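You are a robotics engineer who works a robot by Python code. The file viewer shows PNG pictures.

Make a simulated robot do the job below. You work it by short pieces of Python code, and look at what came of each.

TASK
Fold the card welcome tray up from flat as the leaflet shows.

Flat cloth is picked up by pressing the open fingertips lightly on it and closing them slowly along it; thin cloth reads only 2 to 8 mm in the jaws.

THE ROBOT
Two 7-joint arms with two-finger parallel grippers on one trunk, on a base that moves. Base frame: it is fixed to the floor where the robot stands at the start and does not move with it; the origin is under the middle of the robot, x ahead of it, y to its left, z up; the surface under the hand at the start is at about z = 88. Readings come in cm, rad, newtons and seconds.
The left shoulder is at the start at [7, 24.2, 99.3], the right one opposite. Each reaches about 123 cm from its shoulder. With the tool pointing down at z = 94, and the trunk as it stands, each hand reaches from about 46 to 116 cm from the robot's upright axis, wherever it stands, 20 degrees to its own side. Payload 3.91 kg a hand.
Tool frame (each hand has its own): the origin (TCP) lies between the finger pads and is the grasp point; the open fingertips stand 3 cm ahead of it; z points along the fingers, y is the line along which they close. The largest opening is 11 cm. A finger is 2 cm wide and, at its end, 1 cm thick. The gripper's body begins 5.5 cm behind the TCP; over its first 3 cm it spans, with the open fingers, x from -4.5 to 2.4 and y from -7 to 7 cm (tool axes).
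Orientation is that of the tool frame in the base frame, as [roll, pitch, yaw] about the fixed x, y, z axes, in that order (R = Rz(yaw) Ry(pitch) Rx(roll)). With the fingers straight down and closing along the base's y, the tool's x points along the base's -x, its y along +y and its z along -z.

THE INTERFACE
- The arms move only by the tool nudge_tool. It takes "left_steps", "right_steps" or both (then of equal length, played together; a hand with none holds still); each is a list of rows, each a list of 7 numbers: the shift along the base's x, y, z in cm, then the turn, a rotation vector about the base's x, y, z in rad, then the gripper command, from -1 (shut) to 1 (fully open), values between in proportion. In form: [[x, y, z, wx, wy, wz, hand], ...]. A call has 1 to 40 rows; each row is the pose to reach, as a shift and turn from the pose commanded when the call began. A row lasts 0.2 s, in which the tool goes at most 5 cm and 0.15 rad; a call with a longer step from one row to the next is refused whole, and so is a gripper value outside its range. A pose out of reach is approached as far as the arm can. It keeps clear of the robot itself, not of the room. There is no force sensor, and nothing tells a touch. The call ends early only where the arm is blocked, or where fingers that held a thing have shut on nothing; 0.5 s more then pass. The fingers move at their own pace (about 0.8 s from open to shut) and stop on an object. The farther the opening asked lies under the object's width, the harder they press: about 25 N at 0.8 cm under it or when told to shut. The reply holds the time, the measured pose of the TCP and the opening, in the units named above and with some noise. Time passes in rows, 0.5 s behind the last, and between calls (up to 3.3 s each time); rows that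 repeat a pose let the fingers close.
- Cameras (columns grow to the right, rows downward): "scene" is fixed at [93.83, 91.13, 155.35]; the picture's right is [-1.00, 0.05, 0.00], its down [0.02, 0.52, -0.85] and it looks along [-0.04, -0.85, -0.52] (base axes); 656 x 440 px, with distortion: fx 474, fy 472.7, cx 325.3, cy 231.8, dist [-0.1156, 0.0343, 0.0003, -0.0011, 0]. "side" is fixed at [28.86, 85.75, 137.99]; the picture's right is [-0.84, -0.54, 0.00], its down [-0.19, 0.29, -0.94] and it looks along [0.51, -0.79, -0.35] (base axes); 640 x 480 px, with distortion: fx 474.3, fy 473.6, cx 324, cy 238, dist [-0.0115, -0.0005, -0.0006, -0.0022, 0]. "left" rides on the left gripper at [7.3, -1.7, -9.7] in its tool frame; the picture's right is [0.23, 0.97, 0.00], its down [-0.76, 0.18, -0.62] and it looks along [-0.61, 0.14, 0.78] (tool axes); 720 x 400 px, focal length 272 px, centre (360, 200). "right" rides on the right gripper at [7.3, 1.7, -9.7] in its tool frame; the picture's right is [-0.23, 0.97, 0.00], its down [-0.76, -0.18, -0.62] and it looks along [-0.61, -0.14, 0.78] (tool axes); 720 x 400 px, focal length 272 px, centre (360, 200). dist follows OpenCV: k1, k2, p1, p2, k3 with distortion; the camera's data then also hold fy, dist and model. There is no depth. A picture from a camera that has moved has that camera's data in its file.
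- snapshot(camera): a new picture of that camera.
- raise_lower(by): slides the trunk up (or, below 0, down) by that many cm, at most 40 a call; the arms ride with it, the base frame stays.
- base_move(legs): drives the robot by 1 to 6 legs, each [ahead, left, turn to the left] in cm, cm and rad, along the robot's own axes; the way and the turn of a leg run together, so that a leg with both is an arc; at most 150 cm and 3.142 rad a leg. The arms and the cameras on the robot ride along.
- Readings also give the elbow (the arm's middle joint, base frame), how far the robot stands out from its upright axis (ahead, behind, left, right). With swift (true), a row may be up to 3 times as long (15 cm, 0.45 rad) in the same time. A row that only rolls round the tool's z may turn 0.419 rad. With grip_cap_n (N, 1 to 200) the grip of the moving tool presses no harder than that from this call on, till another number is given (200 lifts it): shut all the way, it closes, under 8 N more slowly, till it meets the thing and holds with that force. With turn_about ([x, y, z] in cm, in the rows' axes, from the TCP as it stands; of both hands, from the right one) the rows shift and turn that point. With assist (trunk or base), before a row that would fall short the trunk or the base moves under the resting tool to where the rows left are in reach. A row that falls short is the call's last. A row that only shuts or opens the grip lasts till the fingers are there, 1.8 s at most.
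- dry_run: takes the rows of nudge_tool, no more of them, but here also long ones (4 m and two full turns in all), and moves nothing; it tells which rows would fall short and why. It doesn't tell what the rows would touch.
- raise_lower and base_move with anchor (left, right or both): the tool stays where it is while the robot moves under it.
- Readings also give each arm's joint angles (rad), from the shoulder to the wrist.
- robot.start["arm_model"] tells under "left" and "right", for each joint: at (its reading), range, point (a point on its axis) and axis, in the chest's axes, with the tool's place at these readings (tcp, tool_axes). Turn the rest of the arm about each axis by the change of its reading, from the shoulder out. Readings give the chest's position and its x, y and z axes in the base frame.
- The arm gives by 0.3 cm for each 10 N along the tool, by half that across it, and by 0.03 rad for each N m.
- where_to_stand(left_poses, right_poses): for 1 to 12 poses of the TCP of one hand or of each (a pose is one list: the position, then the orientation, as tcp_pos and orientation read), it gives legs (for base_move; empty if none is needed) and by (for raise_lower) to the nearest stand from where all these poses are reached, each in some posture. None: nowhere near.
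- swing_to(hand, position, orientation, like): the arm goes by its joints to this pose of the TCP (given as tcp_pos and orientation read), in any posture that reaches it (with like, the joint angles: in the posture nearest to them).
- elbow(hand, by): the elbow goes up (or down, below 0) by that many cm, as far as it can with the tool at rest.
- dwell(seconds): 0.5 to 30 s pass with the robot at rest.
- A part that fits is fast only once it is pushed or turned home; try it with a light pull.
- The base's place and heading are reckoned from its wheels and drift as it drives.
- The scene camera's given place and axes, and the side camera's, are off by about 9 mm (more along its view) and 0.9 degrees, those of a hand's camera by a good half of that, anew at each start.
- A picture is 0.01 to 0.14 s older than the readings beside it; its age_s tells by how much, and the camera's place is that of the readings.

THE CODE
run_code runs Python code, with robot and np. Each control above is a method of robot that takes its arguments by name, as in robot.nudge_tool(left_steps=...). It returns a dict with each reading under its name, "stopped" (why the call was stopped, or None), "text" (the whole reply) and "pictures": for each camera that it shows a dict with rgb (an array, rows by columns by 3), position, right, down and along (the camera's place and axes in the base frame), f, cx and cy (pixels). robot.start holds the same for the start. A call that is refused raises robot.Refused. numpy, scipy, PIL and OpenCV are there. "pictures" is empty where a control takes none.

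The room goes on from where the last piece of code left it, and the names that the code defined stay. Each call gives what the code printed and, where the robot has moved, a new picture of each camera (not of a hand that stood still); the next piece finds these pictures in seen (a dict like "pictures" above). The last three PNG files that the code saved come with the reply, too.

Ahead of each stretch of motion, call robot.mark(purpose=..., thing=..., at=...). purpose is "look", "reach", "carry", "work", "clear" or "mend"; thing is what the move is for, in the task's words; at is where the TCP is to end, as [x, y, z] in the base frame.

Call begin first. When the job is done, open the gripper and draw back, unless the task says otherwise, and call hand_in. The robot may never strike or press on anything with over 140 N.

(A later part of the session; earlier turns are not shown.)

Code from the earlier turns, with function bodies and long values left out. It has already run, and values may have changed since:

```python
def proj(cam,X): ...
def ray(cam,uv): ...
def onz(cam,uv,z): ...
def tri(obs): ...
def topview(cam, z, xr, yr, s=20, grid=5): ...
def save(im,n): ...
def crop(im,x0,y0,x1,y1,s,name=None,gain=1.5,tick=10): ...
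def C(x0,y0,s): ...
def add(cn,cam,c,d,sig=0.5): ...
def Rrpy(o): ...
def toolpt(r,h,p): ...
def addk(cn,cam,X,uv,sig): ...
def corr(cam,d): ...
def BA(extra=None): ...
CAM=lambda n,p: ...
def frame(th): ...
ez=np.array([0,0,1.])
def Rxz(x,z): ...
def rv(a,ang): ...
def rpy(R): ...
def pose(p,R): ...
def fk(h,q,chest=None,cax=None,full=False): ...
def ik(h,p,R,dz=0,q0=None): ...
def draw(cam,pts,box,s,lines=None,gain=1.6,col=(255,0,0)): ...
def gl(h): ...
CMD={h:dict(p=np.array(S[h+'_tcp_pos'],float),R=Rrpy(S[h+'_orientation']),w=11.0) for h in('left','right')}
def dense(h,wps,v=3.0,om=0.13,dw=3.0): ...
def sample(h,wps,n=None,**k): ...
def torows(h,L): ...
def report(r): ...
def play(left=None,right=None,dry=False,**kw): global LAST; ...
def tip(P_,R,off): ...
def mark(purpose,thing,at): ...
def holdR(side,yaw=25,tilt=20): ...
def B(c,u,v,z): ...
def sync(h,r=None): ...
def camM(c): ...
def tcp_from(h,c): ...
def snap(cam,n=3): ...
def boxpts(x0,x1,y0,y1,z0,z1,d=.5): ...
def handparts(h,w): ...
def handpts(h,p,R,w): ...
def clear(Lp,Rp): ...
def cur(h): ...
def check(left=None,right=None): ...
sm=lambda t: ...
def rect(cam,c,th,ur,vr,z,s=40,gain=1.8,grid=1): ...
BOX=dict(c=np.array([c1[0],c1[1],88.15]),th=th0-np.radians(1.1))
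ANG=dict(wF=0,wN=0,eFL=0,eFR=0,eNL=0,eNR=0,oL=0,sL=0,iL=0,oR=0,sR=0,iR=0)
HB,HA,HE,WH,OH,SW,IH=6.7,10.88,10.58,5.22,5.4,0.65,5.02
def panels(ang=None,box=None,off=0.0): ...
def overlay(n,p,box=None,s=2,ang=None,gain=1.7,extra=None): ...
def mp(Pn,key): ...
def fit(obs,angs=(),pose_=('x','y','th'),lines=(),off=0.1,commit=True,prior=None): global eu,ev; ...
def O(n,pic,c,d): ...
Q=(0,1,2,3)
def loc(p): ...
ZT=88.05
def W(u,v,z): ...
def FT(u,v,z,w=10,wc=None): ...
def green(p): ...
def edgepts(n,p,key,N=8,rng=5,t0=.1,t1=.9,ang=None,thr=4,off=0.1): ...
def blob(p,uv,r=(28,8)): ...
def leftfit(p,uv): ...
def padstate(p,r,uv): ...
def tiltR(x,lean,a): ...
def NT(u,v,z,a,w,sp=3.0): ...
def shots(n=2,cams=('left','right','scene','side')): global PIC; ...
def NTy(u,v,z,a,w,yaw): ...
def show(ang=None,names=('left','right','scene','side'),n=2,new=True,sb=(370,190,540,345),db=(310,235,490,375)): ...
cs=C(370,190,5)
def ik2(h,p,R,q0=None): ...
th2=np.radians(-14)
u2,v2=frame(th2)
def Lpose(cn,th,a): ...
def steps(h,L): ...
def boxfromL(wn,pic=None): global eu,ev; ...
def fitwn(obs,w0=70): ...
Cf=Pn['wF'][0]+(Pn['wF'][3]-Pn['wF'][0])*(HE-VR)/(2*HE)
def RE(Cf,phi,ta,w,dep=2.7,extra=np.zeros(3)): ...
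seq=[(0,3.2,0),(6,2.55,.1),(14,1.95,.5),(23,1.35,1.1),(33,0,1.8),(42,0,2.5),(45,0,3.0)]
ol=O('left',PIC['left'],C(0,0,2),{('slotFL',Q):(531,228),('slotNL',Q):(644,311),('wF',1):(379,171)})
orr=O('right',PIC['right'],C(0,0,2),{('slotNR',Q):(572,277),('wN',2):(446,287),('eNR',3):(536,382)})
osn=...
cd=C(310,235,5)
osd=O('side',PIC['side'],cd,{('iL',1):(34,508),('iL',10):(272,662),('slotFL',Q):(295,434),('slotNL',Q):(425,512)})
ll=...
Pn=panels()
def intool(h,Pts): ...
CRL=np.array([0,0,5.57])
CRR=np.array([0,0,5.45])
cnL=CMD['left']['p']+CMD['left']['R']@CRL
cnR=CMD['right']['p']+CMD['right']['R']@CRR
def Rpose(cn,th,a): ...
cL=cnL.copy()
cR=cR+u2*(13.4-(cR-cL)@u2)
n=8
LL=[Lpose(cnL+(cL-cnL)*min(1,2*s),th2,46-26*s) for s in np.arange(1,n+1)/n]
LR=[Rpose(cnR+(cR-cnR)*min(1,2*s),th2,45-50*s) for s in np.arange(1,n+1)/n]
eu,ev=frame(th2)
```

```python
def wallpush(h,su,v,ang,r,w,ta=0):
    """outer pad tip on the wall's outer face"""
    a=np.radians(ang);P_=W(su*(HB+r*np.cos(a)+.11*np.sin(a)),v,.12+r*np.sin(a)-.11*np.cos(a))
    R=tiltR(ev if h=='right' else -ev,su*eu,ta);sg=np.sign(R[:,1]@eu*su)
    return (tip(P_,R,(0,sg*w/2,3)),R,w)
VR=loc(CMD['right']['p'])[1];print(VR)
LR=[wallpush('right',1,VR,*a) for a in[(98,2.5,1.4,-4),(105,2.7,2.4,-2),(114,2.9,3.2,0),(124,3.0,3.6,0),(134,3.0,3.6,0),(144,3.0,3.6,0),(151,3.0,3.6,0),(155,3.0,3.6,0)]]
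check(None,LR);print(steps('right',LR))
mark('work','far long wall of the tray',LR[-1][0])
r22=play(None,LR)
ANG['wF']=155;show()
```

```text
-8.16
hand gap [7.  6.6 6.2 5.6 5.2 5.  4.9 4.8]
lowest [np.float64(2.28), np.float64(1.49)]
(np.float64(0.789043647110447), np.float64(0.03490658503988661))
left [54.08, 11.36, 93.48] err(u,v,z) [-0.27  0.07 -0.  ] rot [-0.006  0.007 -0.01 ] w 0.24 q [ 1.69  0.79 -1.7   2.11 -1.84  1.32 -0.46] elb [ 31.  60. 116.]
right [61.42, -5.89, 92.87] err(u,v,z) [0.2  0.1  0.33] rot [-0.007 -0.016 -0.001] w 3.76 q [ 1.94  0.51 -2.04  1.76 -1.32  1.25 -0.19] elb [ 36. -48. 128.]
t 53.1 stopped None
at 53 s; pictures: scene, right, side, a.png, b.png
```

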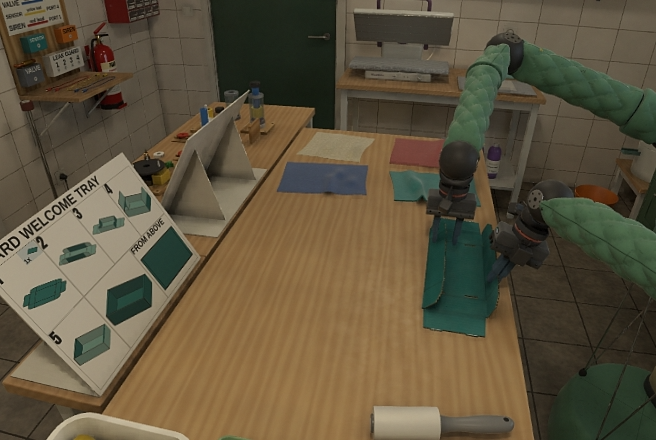

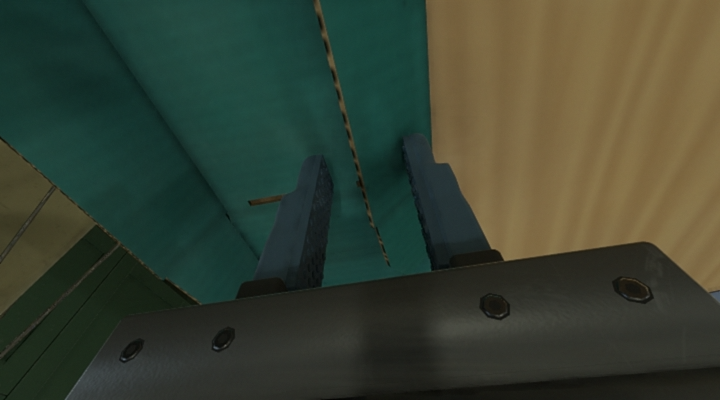

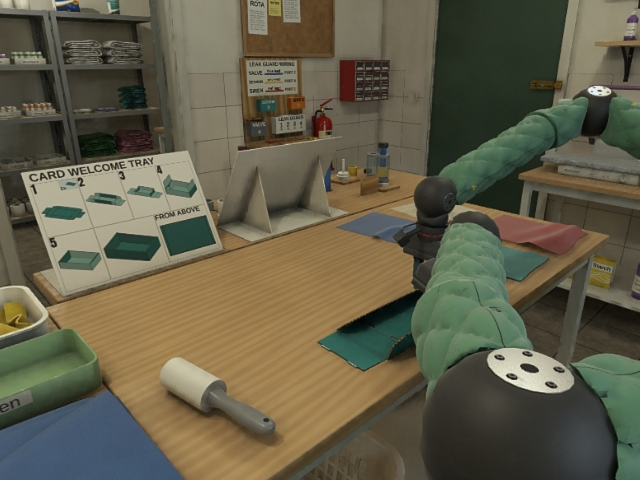

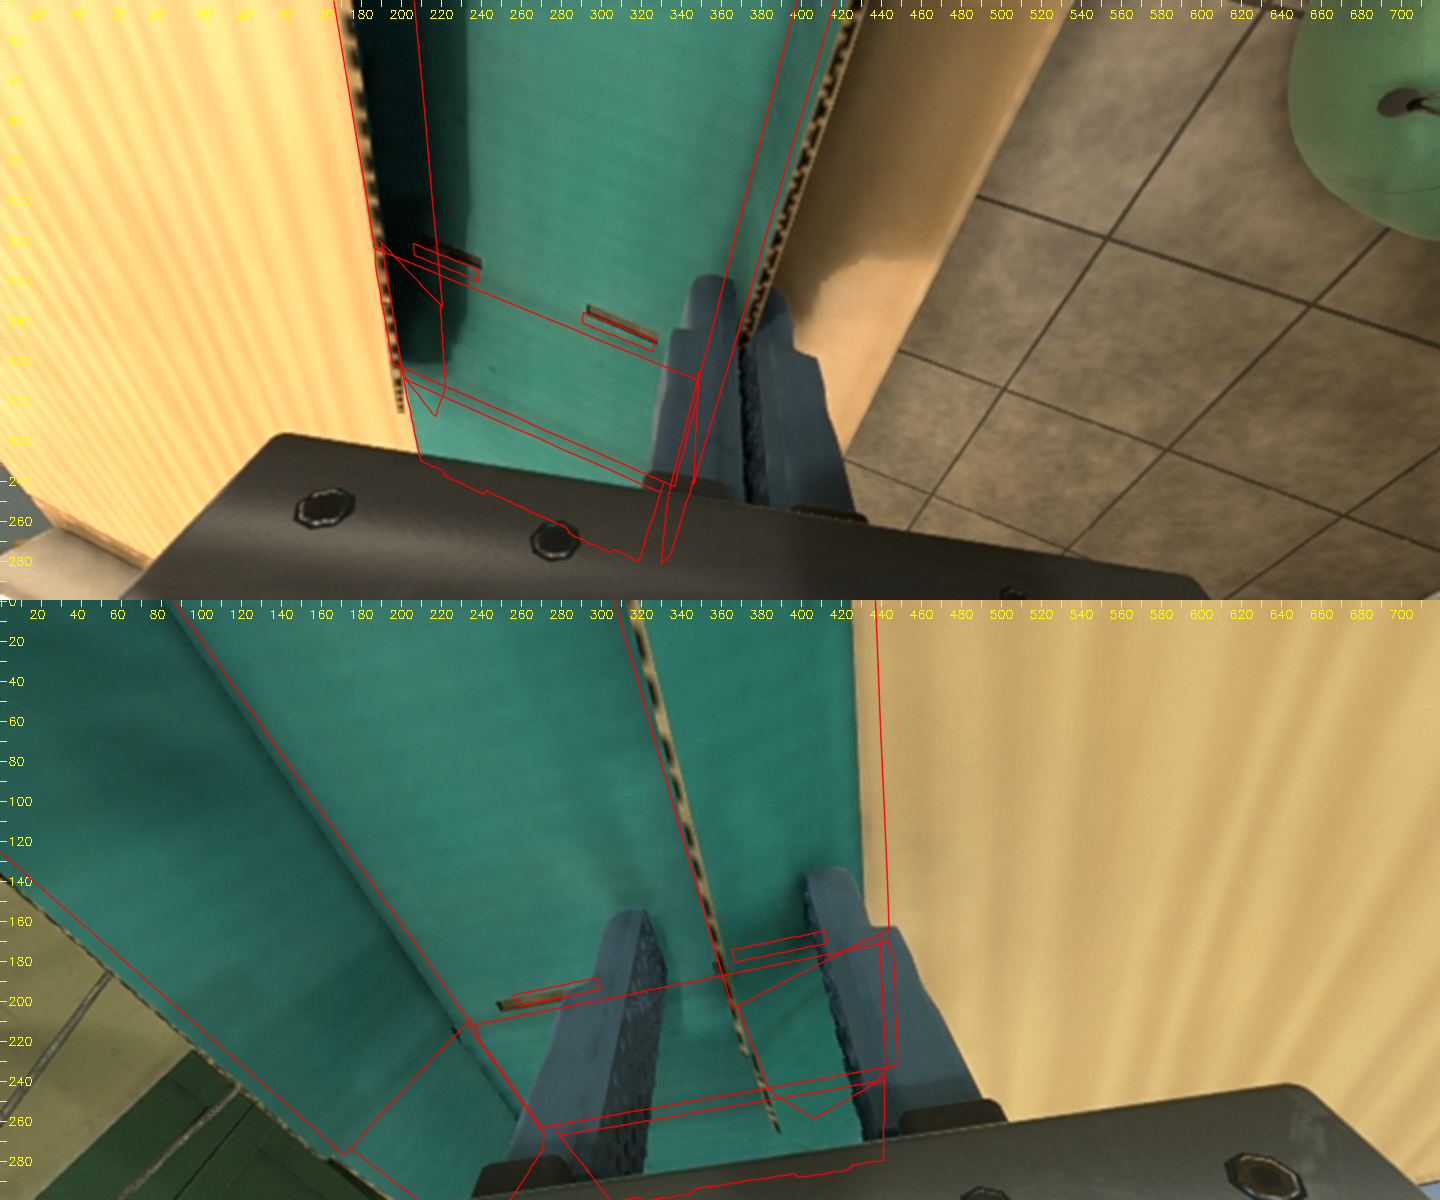

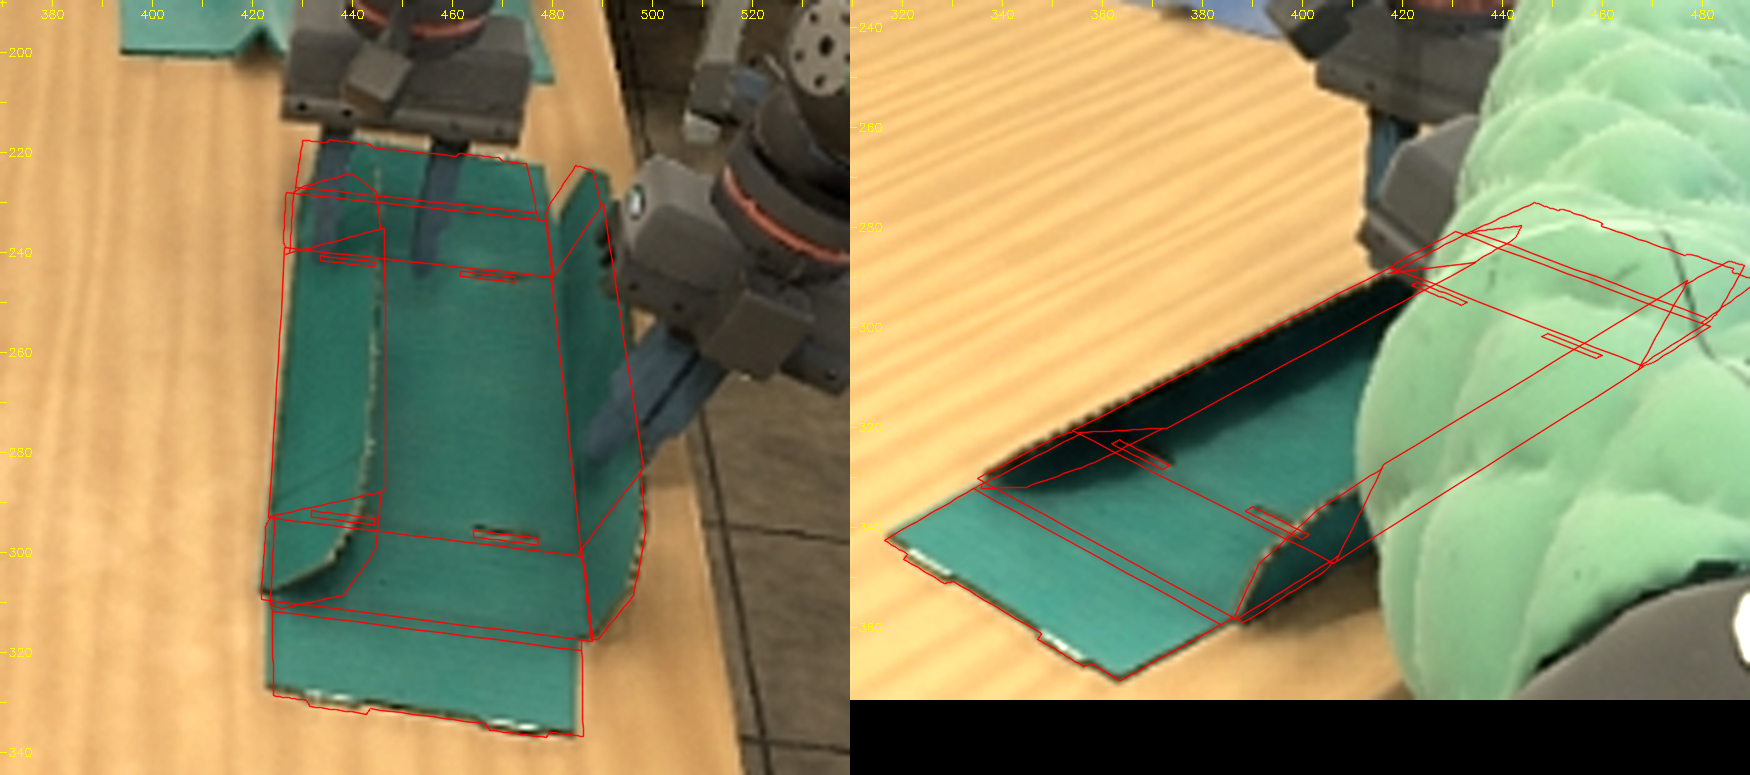

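```python
ol=O('left',PIC['left'],C(0,0,2),{('slotNL',Q):(622,325)})
osn=O('scene',PIC['scene'],cs,{('iL',1):(263,686),('iL',10):(575,733),('slotNL',Q):(505,533),('iR',10):(541,166)})
orr=O('right',PIC['right'],C(0,0,2),{('slotNR',(1,2)):(499,406)})
ll=O('left',PIC['left'],C(0,0,2),[(('wF',1,2),(353,2)),(('wF',1,2),(394,300)),(('wN',1,2),(848,2)),(('wN',1,2),(745,320))])+O('right',PIC['right'],C(0,0,2),[(('wF',1,2),(628,2)),(('wF',1,2),(726,390))])
fit(ol+osn+orr,angs=('wF','wN'),lines=ll)
pr,Rr=tcp_from('right',PIC['right']);print(loc(pr+Rr@[0,1.88,3]))
```

```text
c [60.636  2.309 88.15 ] th -15.65 {'ru': np.float64(0.0), 'rv': np.float64(0.0)} {'wF': 139.6, 'wN': 71.1} res [-1.   0.6  1.   0.  -0.2 -0.1  0.2  0.5  0.9 -0.6  0.2  0.5 -0.5  0.1 -0.3  0.3  0.4  0.1]
[ 4.87 -7.74  1.89]
at 53 s; pictures: none, as the robot has not moved
```

```python
print(loc(CMD['right']['p']+CMD['right']['R']@[0,1.8,3]))
p0=CMD['right']['p'];R0=CMD['right']['R']
LR=[(p0+s*(-.4*eu-.5*ez),R0,3.6) for s in(.35,.7,1)]
r23=play(None,LR)
shots();
save(np.vstack([overlay(h,PIC[h],(0,0,720,300),2,dict(wF=152),gain=1.6) for h in('left','right')]),'a.png')
```

```text
[ 4.57 -7.74  1.49]
left [54.08, 11.35, 93.48] err(u,v,z) [-0.27  0.06 -0.  ] rot [-0.008  0.006 -0.01 ] w 0.24 q [ 1.69  0.79 -1.7   2.11 -1.84  1.32 -0.46] elb [ 31.  60. 116.]
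right [61.04, -5.92, 92.87] err(u,v,z) [ 0.23 -0.02  0.83] rot [-0.002 -0.026 -0.004] w 3.91 q [ 1.94  0.51 -2.04  1.76 -1.33  1.24 -0.17] elb [ 36. -48. 128.]
t 54.0 stopped None
at 56 s; pictures: scene, side, a.png
```

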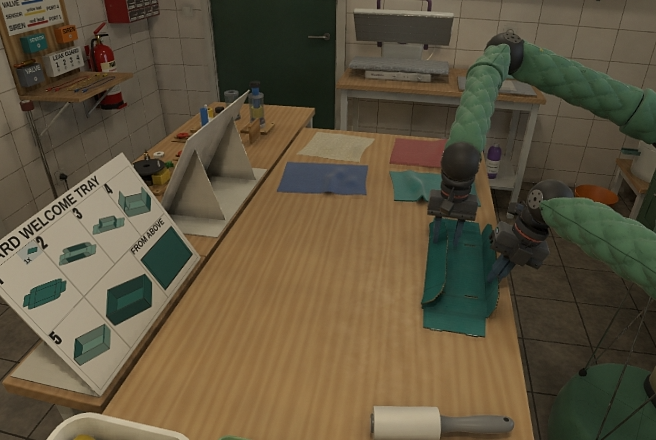

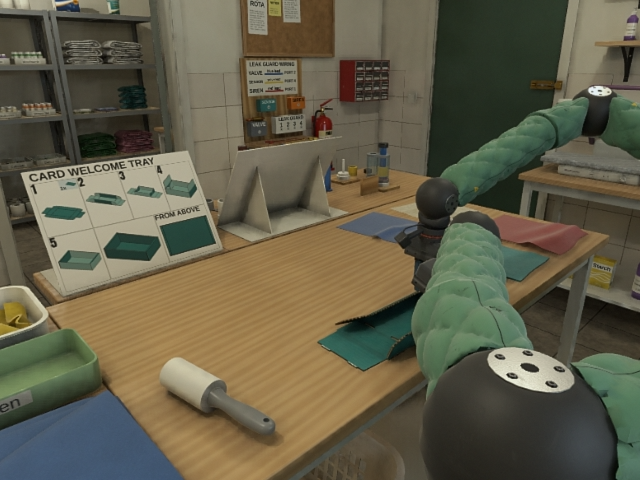

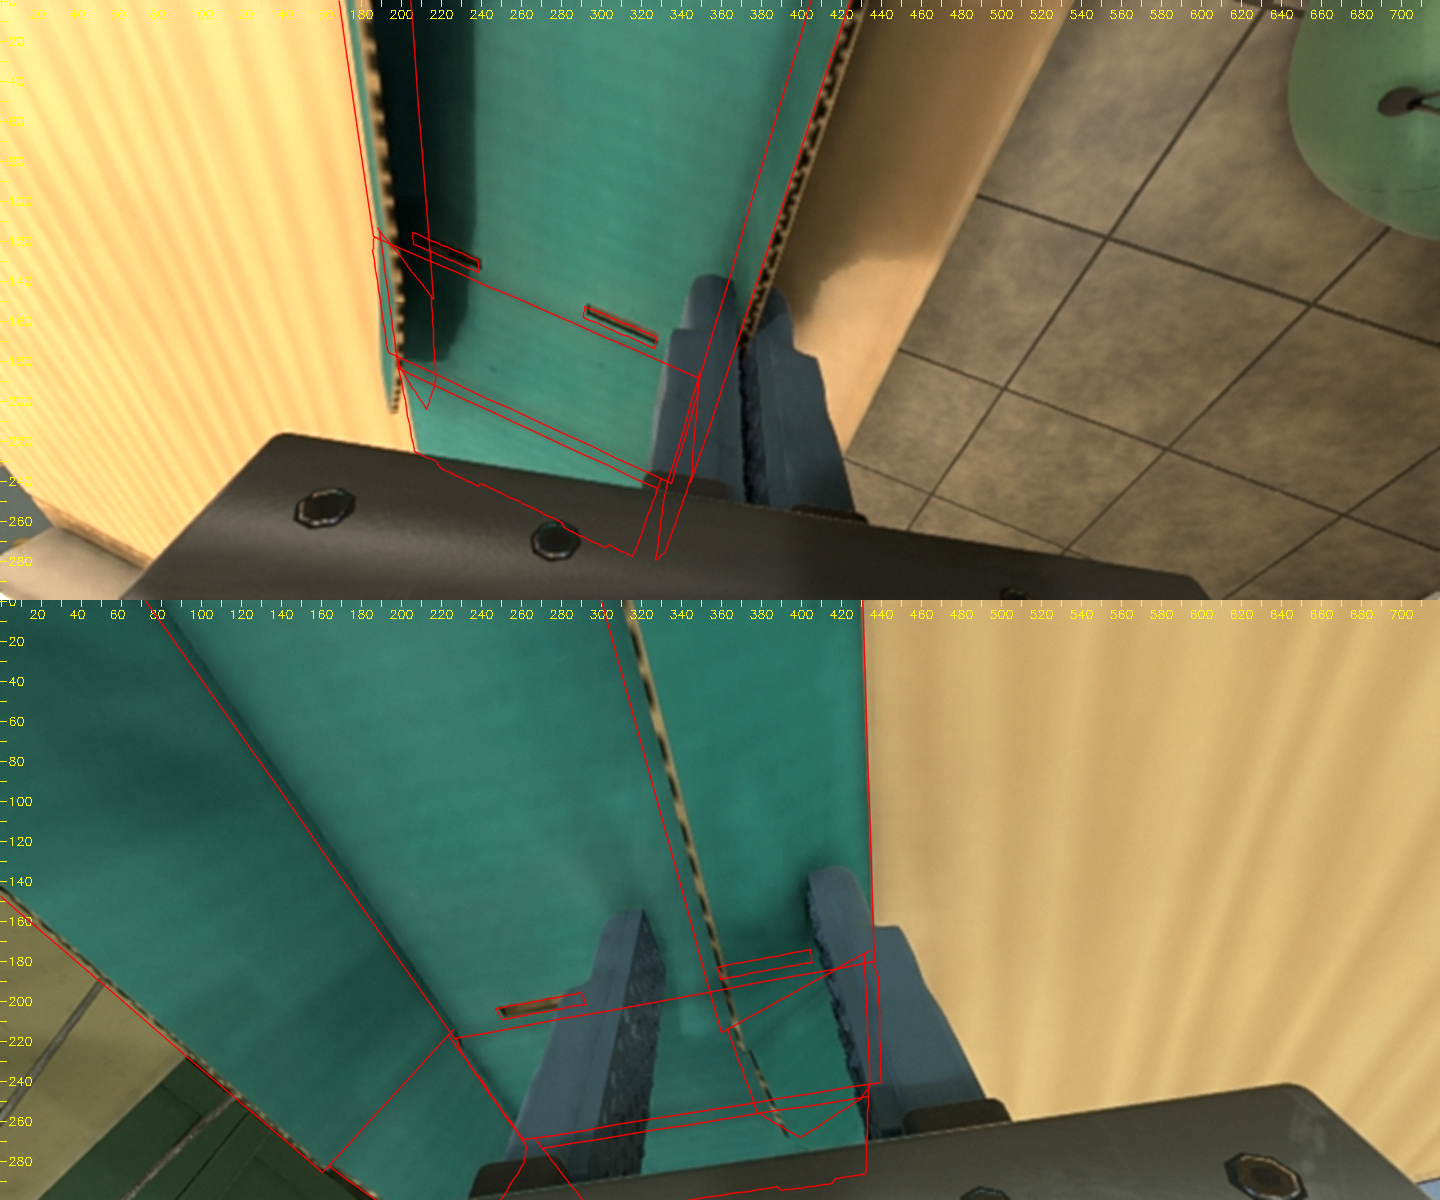

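```python
VR=-7.85
LR=[wallpush('right',1,VR,*a) for a in[(146,2.8,3.6,0),(130,2.8,3.8,0),(112,2.8,4.2,0),(94,2.8,4.6,0),(75,2.9,5,0),(58,3.3,5,0),(45,3.9,5,0)]]
print(steps('right',LR))
mark('work','far long wall of the tray',LR[-1][0])
r24=play(None,LR)
ANG['wF']=80;show()
```

```text
(np.float64(0.9953096190065055), np.float64(0.028770973634843475))
left [54.31, 11.15, 93.45] err(u,v,z) [ 0.01 -0.08 -0.03] rot [ 0.    -0.008  0.   ] w 0.21 q [ 1.71  0.78 -1.72  2.11 -1.85  1.31 -0.44] elb [ 30.  60. 117.]
right [65.37, -7.01, 93.92] err(u,v,z) [0.04 0.15 0.07] rot [-0.012  0.005  0.001] w 5.03 q [ 1.93  0.49 -2.03  1.65 -1.27  1.28 -0.26] elb [ 37. -47. 127.]
t 57.7 stopped None
at 58 s; pictures: scene, right, side, a.png, b.png
```

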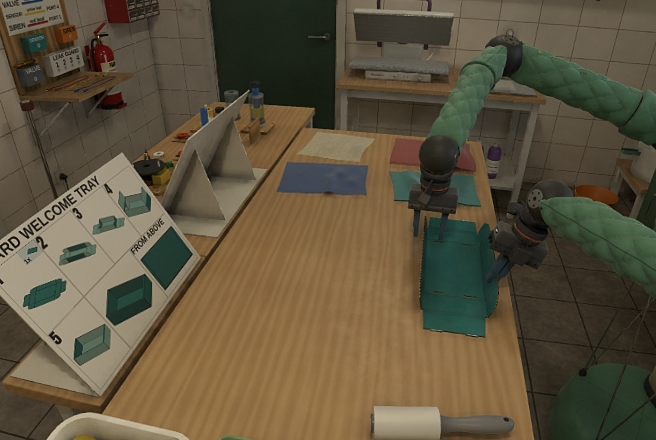

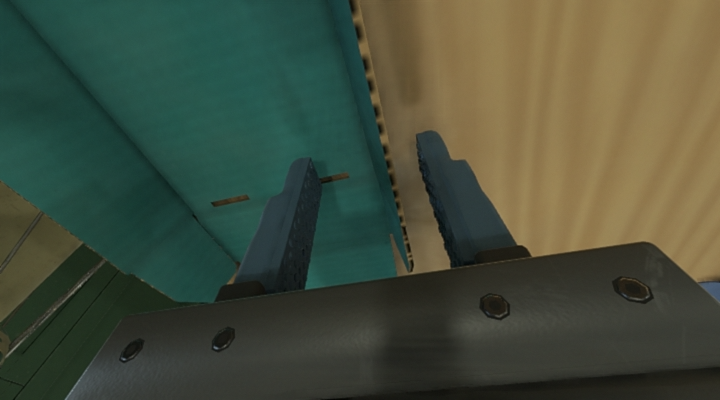

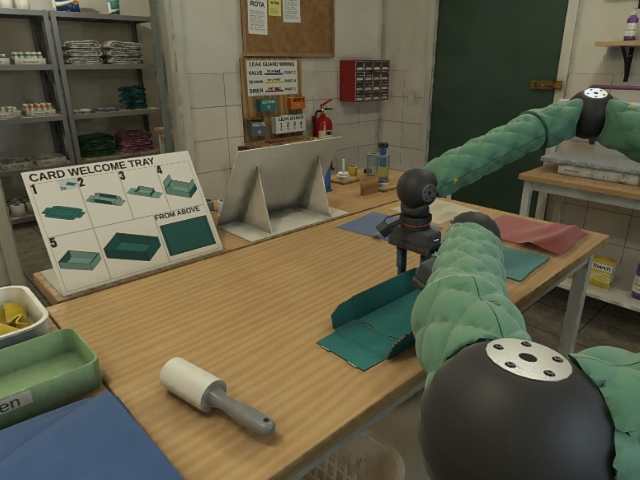

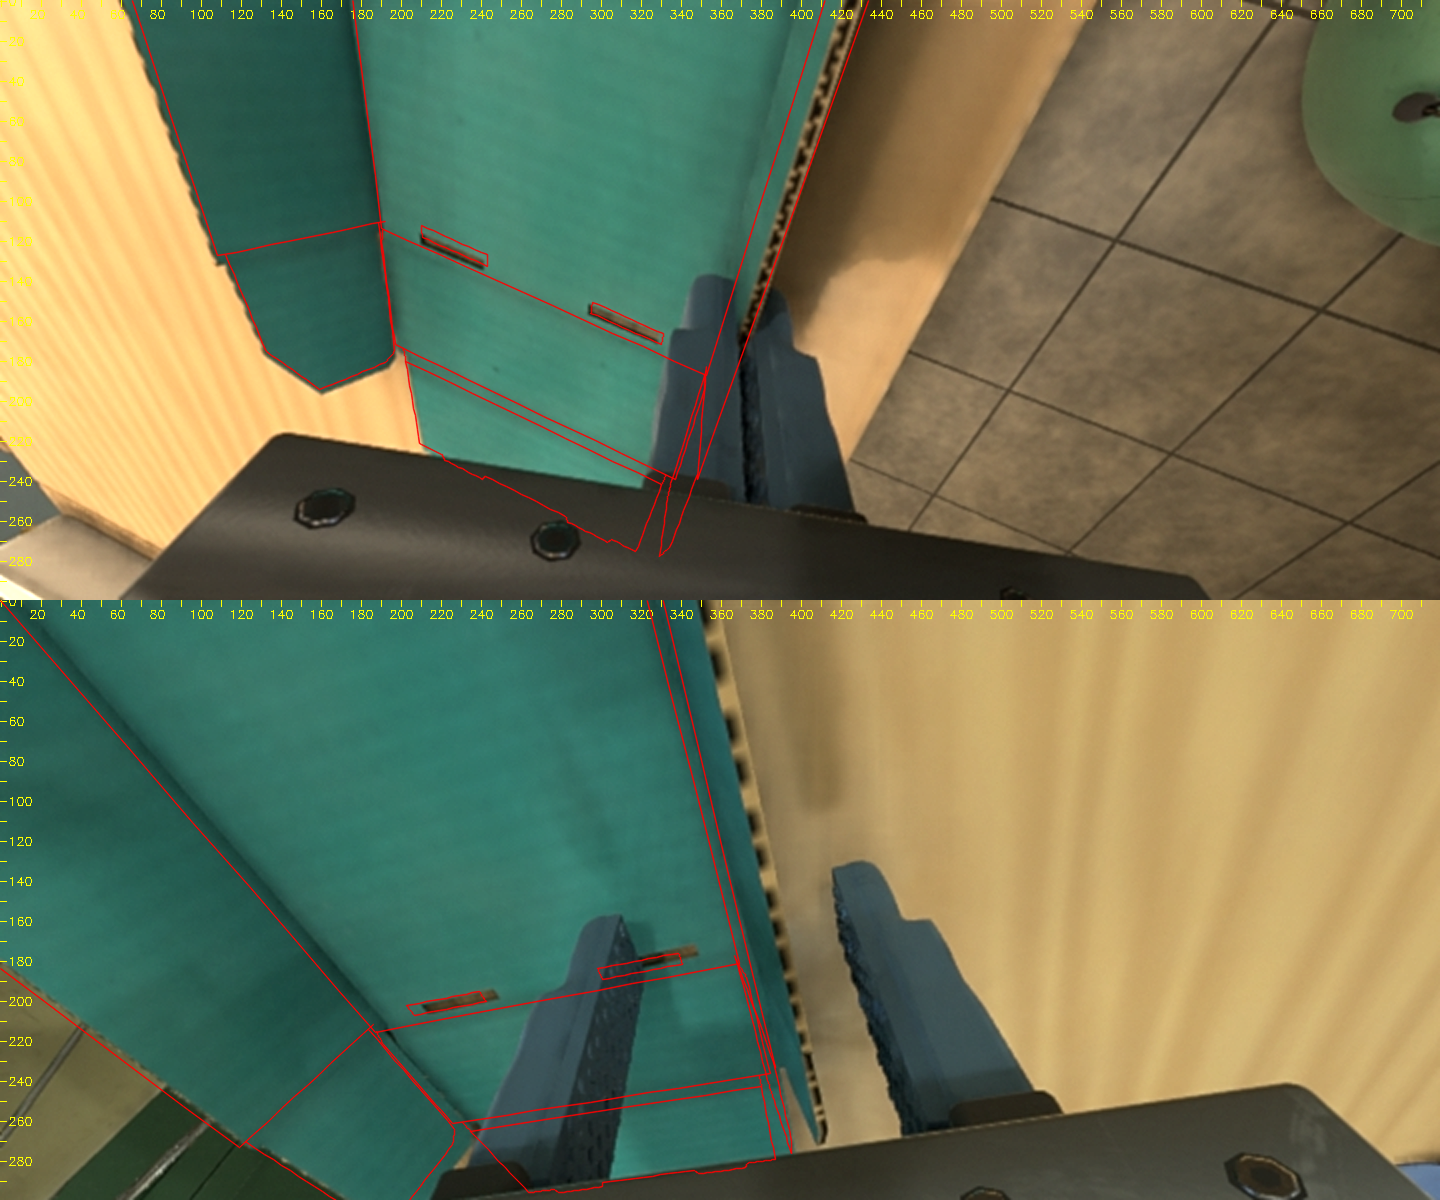

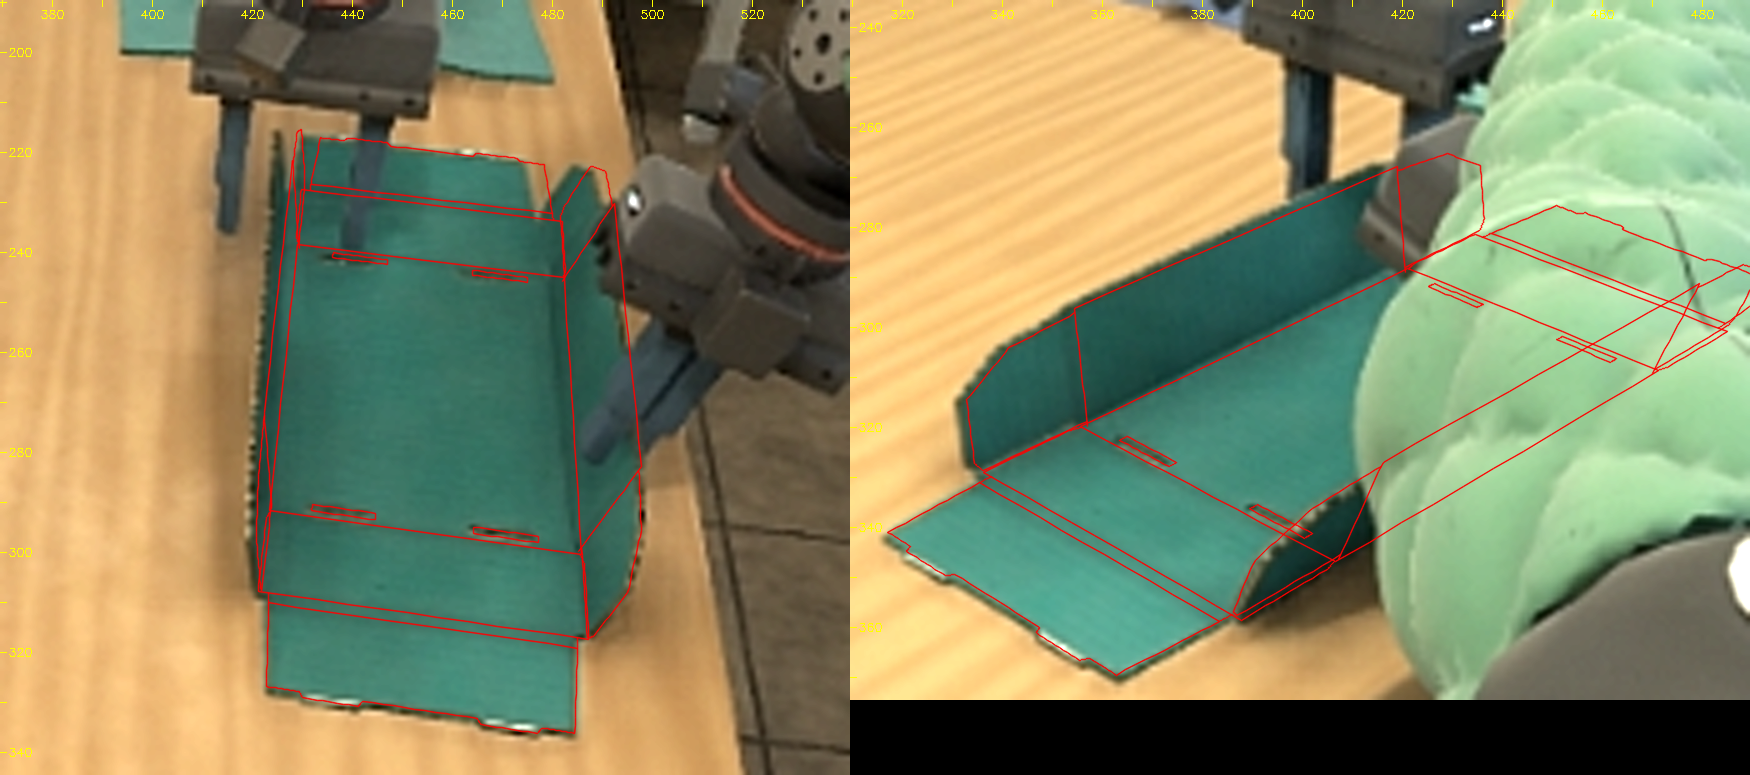

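```python
ol=O('left',PIC['left'],C(0,0,2),{('slotNL',Q):(622,326),('slotFL',Q):(451,254),('wF',1):(216,266),('eFL',3):(321,394)})
osn=O('scene',PIC['scene'],cs,{('iL',1):(265,691),('iL',10):(577,734)})
orr=O('right',PIC['right'],C(0,0,2),{('slotNR',Q):(459,402)})
ll=O('left',PIC['left'],C(0,0,2),[(('wF',1,2),(130,2))])+O('right',PIC['right'],C(0,0,2),[(('wF',1,2),(700,2)),(('wF',1,2),(791,410))])
fit(ol+osn+orr,angs=('wF','eFL'),lines=ll)
print(PIC['right'].get('age_s'))
```

```text
c [61.053  2.437 88.15 ] th -14.42 {'ru': np.float64(0.0), 'rv': np.float64(0.0)} {'wF': 79.0, 'eFL': -0.1} res [-0.1 -0.3 -0.1 -0.8 -0.  -0.6 -0.3  0.5  1.   0.6  0.1  0.2 -0.1 -1.8  1.2 -0.2 -0.1]
0.093
at 58 s; pictures: none, as the robot has not moved
```

```python
CMD['right']['p']=CMD['right']['p']+0.12*ev+0.03*ez
thB=BOX['th']
g=Rpose(W(HB,-8,0.12),thB,13)
LR=sample('right',[(g[0],g[1],1.6)],n=3)+[g,g]
mark('reach','far long wall of the tray',g[0])
r25=play(None,LR)
VL=loc(CMD['left']['p'])[1];print(VL)
LL=[Lpose(cL,th2,a) for a in(13,6,-1,-8)]+[wallpush('left',-1,VL,*a) for a in[(102,2.9,1.4,-6),(109,3.5,2.4,-3),(118,3.9,3.0,0),(127,4.0,3.0,0),(135,4.0,3.0,0),(142,4.0,3.0,0),(147,4.0,3.0,0)]]
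check(LL);print(steps('left',LL))
if r25['right_gripper_width']<.4:
    mark('work','near long wall of the tray',LL[-1][0])
    r26=play(LL)
ANG.update(wF=77,wN=140);show()
```

```text
left [54.3, 11.16, 93.44] err(u,v,z) [-0.   -0.07 -0.04] rot [ 0.003 -0.007  0.005] w 0.21 q [ 1.71  0.78 -1.72  2.12 -1.85  1.31 -0.43] elb [ 31.  60. 117.]
right [66.72, -7.27, 93.37] err(u,v,z) [-0.02  0.01 -0.11] rot [-0.008  0.001  0.009] w 0.25 q [ 1.86  0.47 -1.98  1.5  -1.09  1.41 -0.42] elb [ 38. -45. 124.]
t 59.4 stopped None
6.83
hand gap [9.9 8.1 6.3 4.7 4.3 4.1 4.  3.5 3.1 2.9 2.8]
lowest [np.float64(2.39), np.float64(2.29)]
(np.float64(1.021241797791246), np.float64(0.12217304763960307))
left [60.71, 9.67, 93.57] err(u,v,z) [-0.23  0.09  0.13] rot [-0.003  0.009 -0.004] w 3.07 q [ 1.69  0.63 -1.69  1.78 -1.49  1.5  -0.68] elb [ 36.  53. 117.]
right [66.8, -7.38, 93.3] err(u,v,z) [ 0.09 -0.08 -0.18] rot [-0.001 -0.009 -0.009] w 0.26 q [ 1.86  0.47 -1.98  1.51 -1.09  1.4  -0.4 ] elb [ 38. -46. 124.]
t 62.1 stopped None
at 62 s; pictures: scene, right, left, side, a.png, b.png
```

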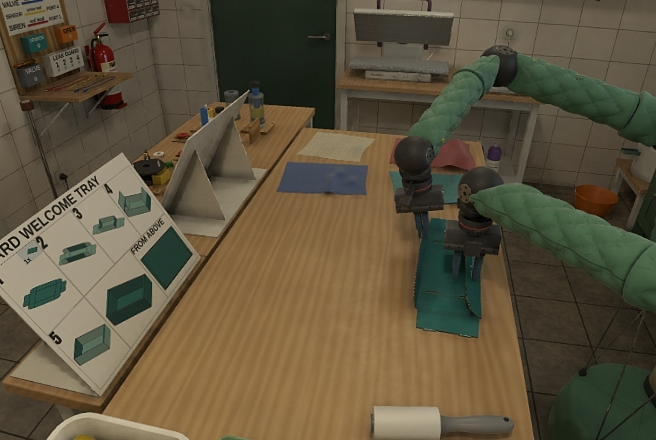

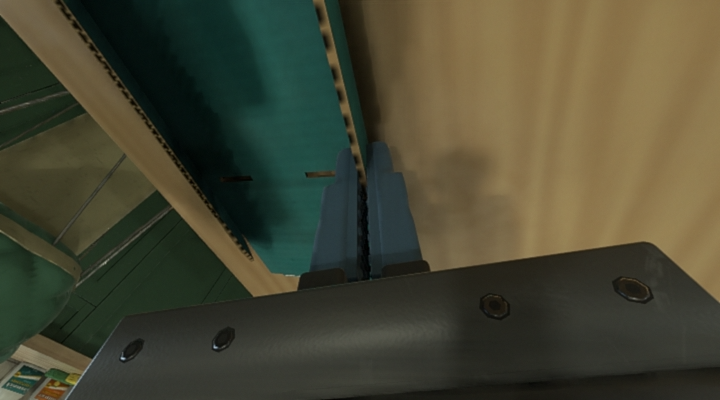

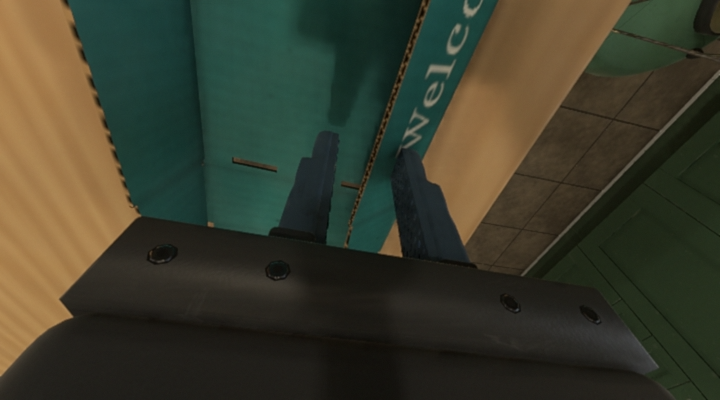

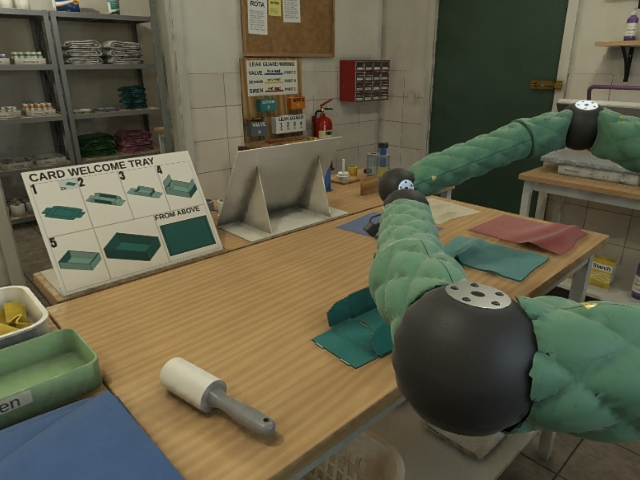

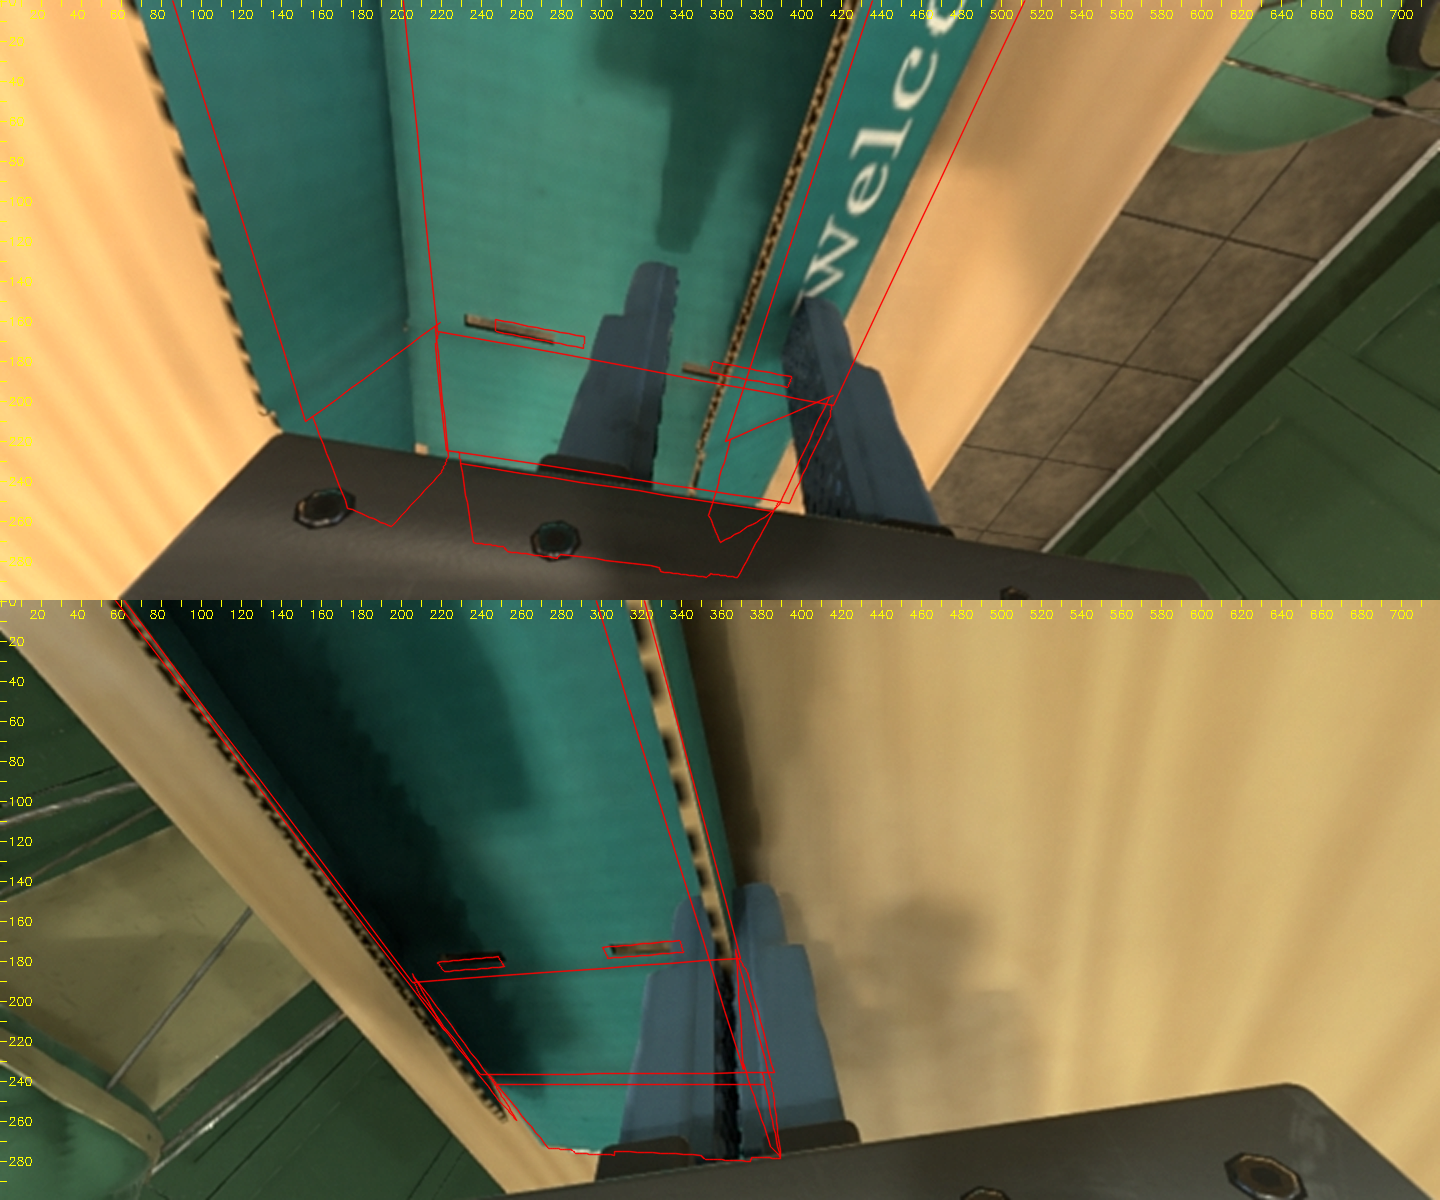

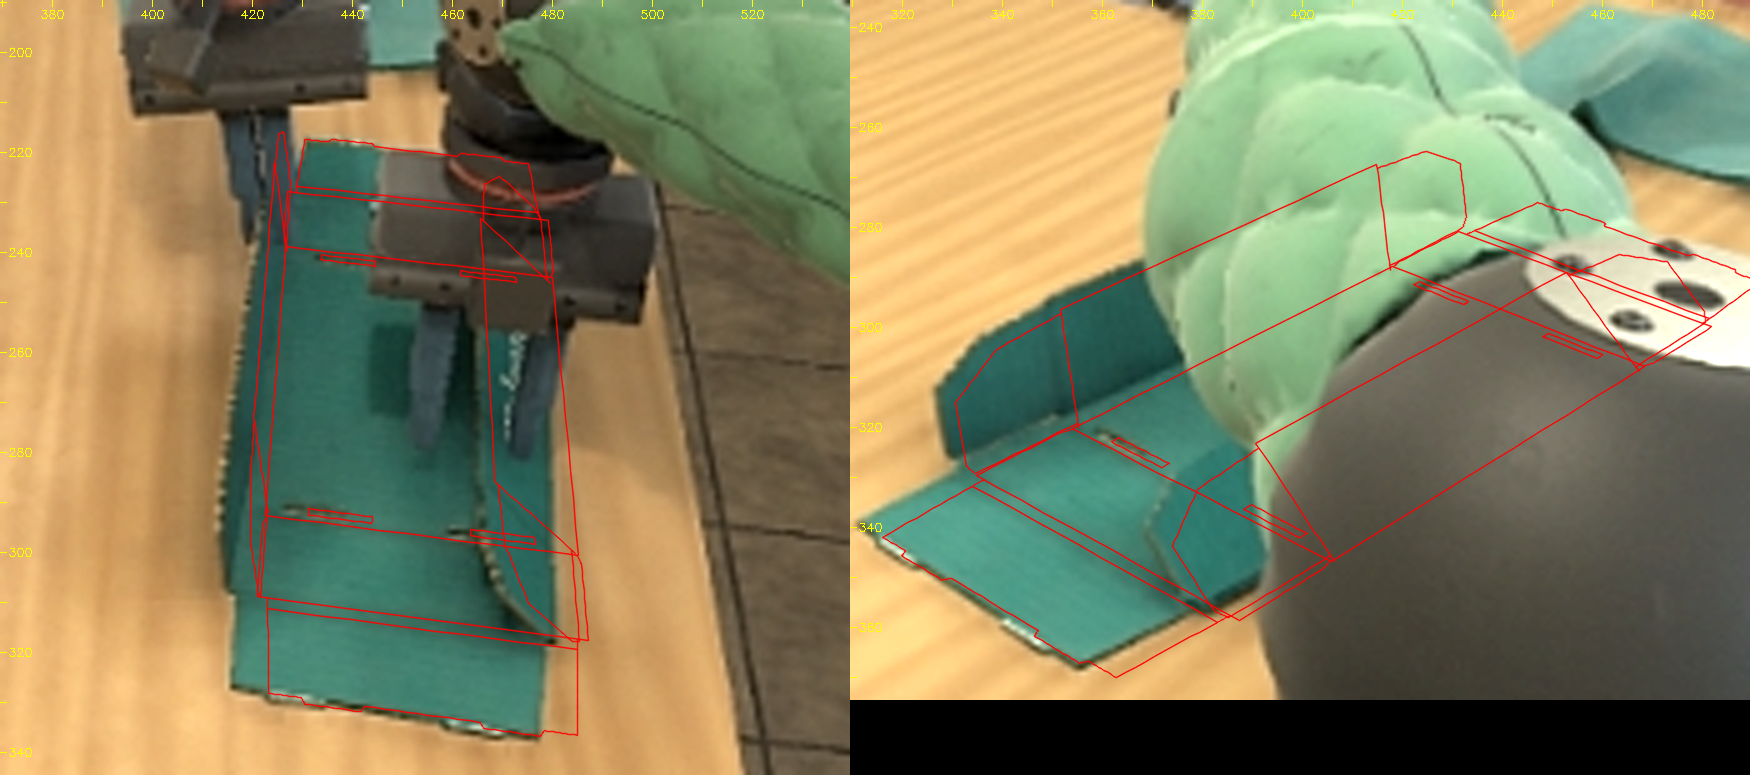

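```python
c2x=C(0,0,2)
ol=O('left',PIC['left'],c2x,{('slotFL',Q):(509,328),('wF',1):(265,414)})
osn=O('scene',PIC['scene'],cs,{('iL',1):(229,687),('iL',10):(540,738)})
orr=O('right',PIC['right'],c2x,{('slotNR',Q):(474,358)})
ll=O('left',PIC['left'],c2x,[(('wN',1,2),(838,2)),(('wN',1,2),(706,410))])+O('right',PIC['right'],c2x,[(('wN',1,2),(122,2)),(('wN',1,2),(462,456))])
fit(ol+osn+orr,angs=('wF','wN'),lines=ll)
pl,Rl=tcp_from('left',PIC['left']);print(loc(pl+Rl@[0,1.53,3]),loc(CMD['left']['p']+CMD['left']['R']@[0,1.5,3]))
```

```text
c [61.799  2.421 88.15 ] th -16.32 {'ru': np.float64(0.0), 'rv': np.float64(0.0)} {'wF': 79.8, 'wN': 137.1} res [-1.1  0.2  0.  -0.1  0.8 -0.  -0.  -0.6  0.1 -0.4 -0.9  0.2  1.1 -0.2]
[-4.49  6.58  2.61] [-4.35  6.52  2.39]
at 62 s; pictures: none, as the robot has not moved
```

```python
p0=CMD['left']['p'];R0=CMD['left']['R']
LL=[(p0+s*(.65*eu-.65*ez),R0,3.0) for s in(.35,.7,1)]
mark('work','near long wall of the tray',LL[-1][0])
r27=play(LL)
shots(2,('left','right'))
save(np.vstack([overlay(h,PIC[h],(0,0,720,300),2,dict(wN=145),gain=1.6) for h in('left','right')]),'a.png')
```

```text
left [61.26, 9.39, 93.41] err(u,v,z) [-0.27 -0.03  0.62] rot [-0.003  0.019 -0.004] w 3.27 q [ 1.7   0.62 -1.7   1.76 -1.48  1.5  -0.7 ] elb [ 36.  53. 117.]
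right [66.79, -7.4, 93.29] err(u,v,z) [ 0.08 -0.09 -0.19] rot [-0.002 -0.013 -0.01 ] w 0.26 q [ 1.86  0.47 -1.98  1.51 -1.09  1.4  -0.4 ] elb [ 38. -46. 124.]
t 63.0 stopped None
at 64 s; pictures: scene, left, side, a.png
```

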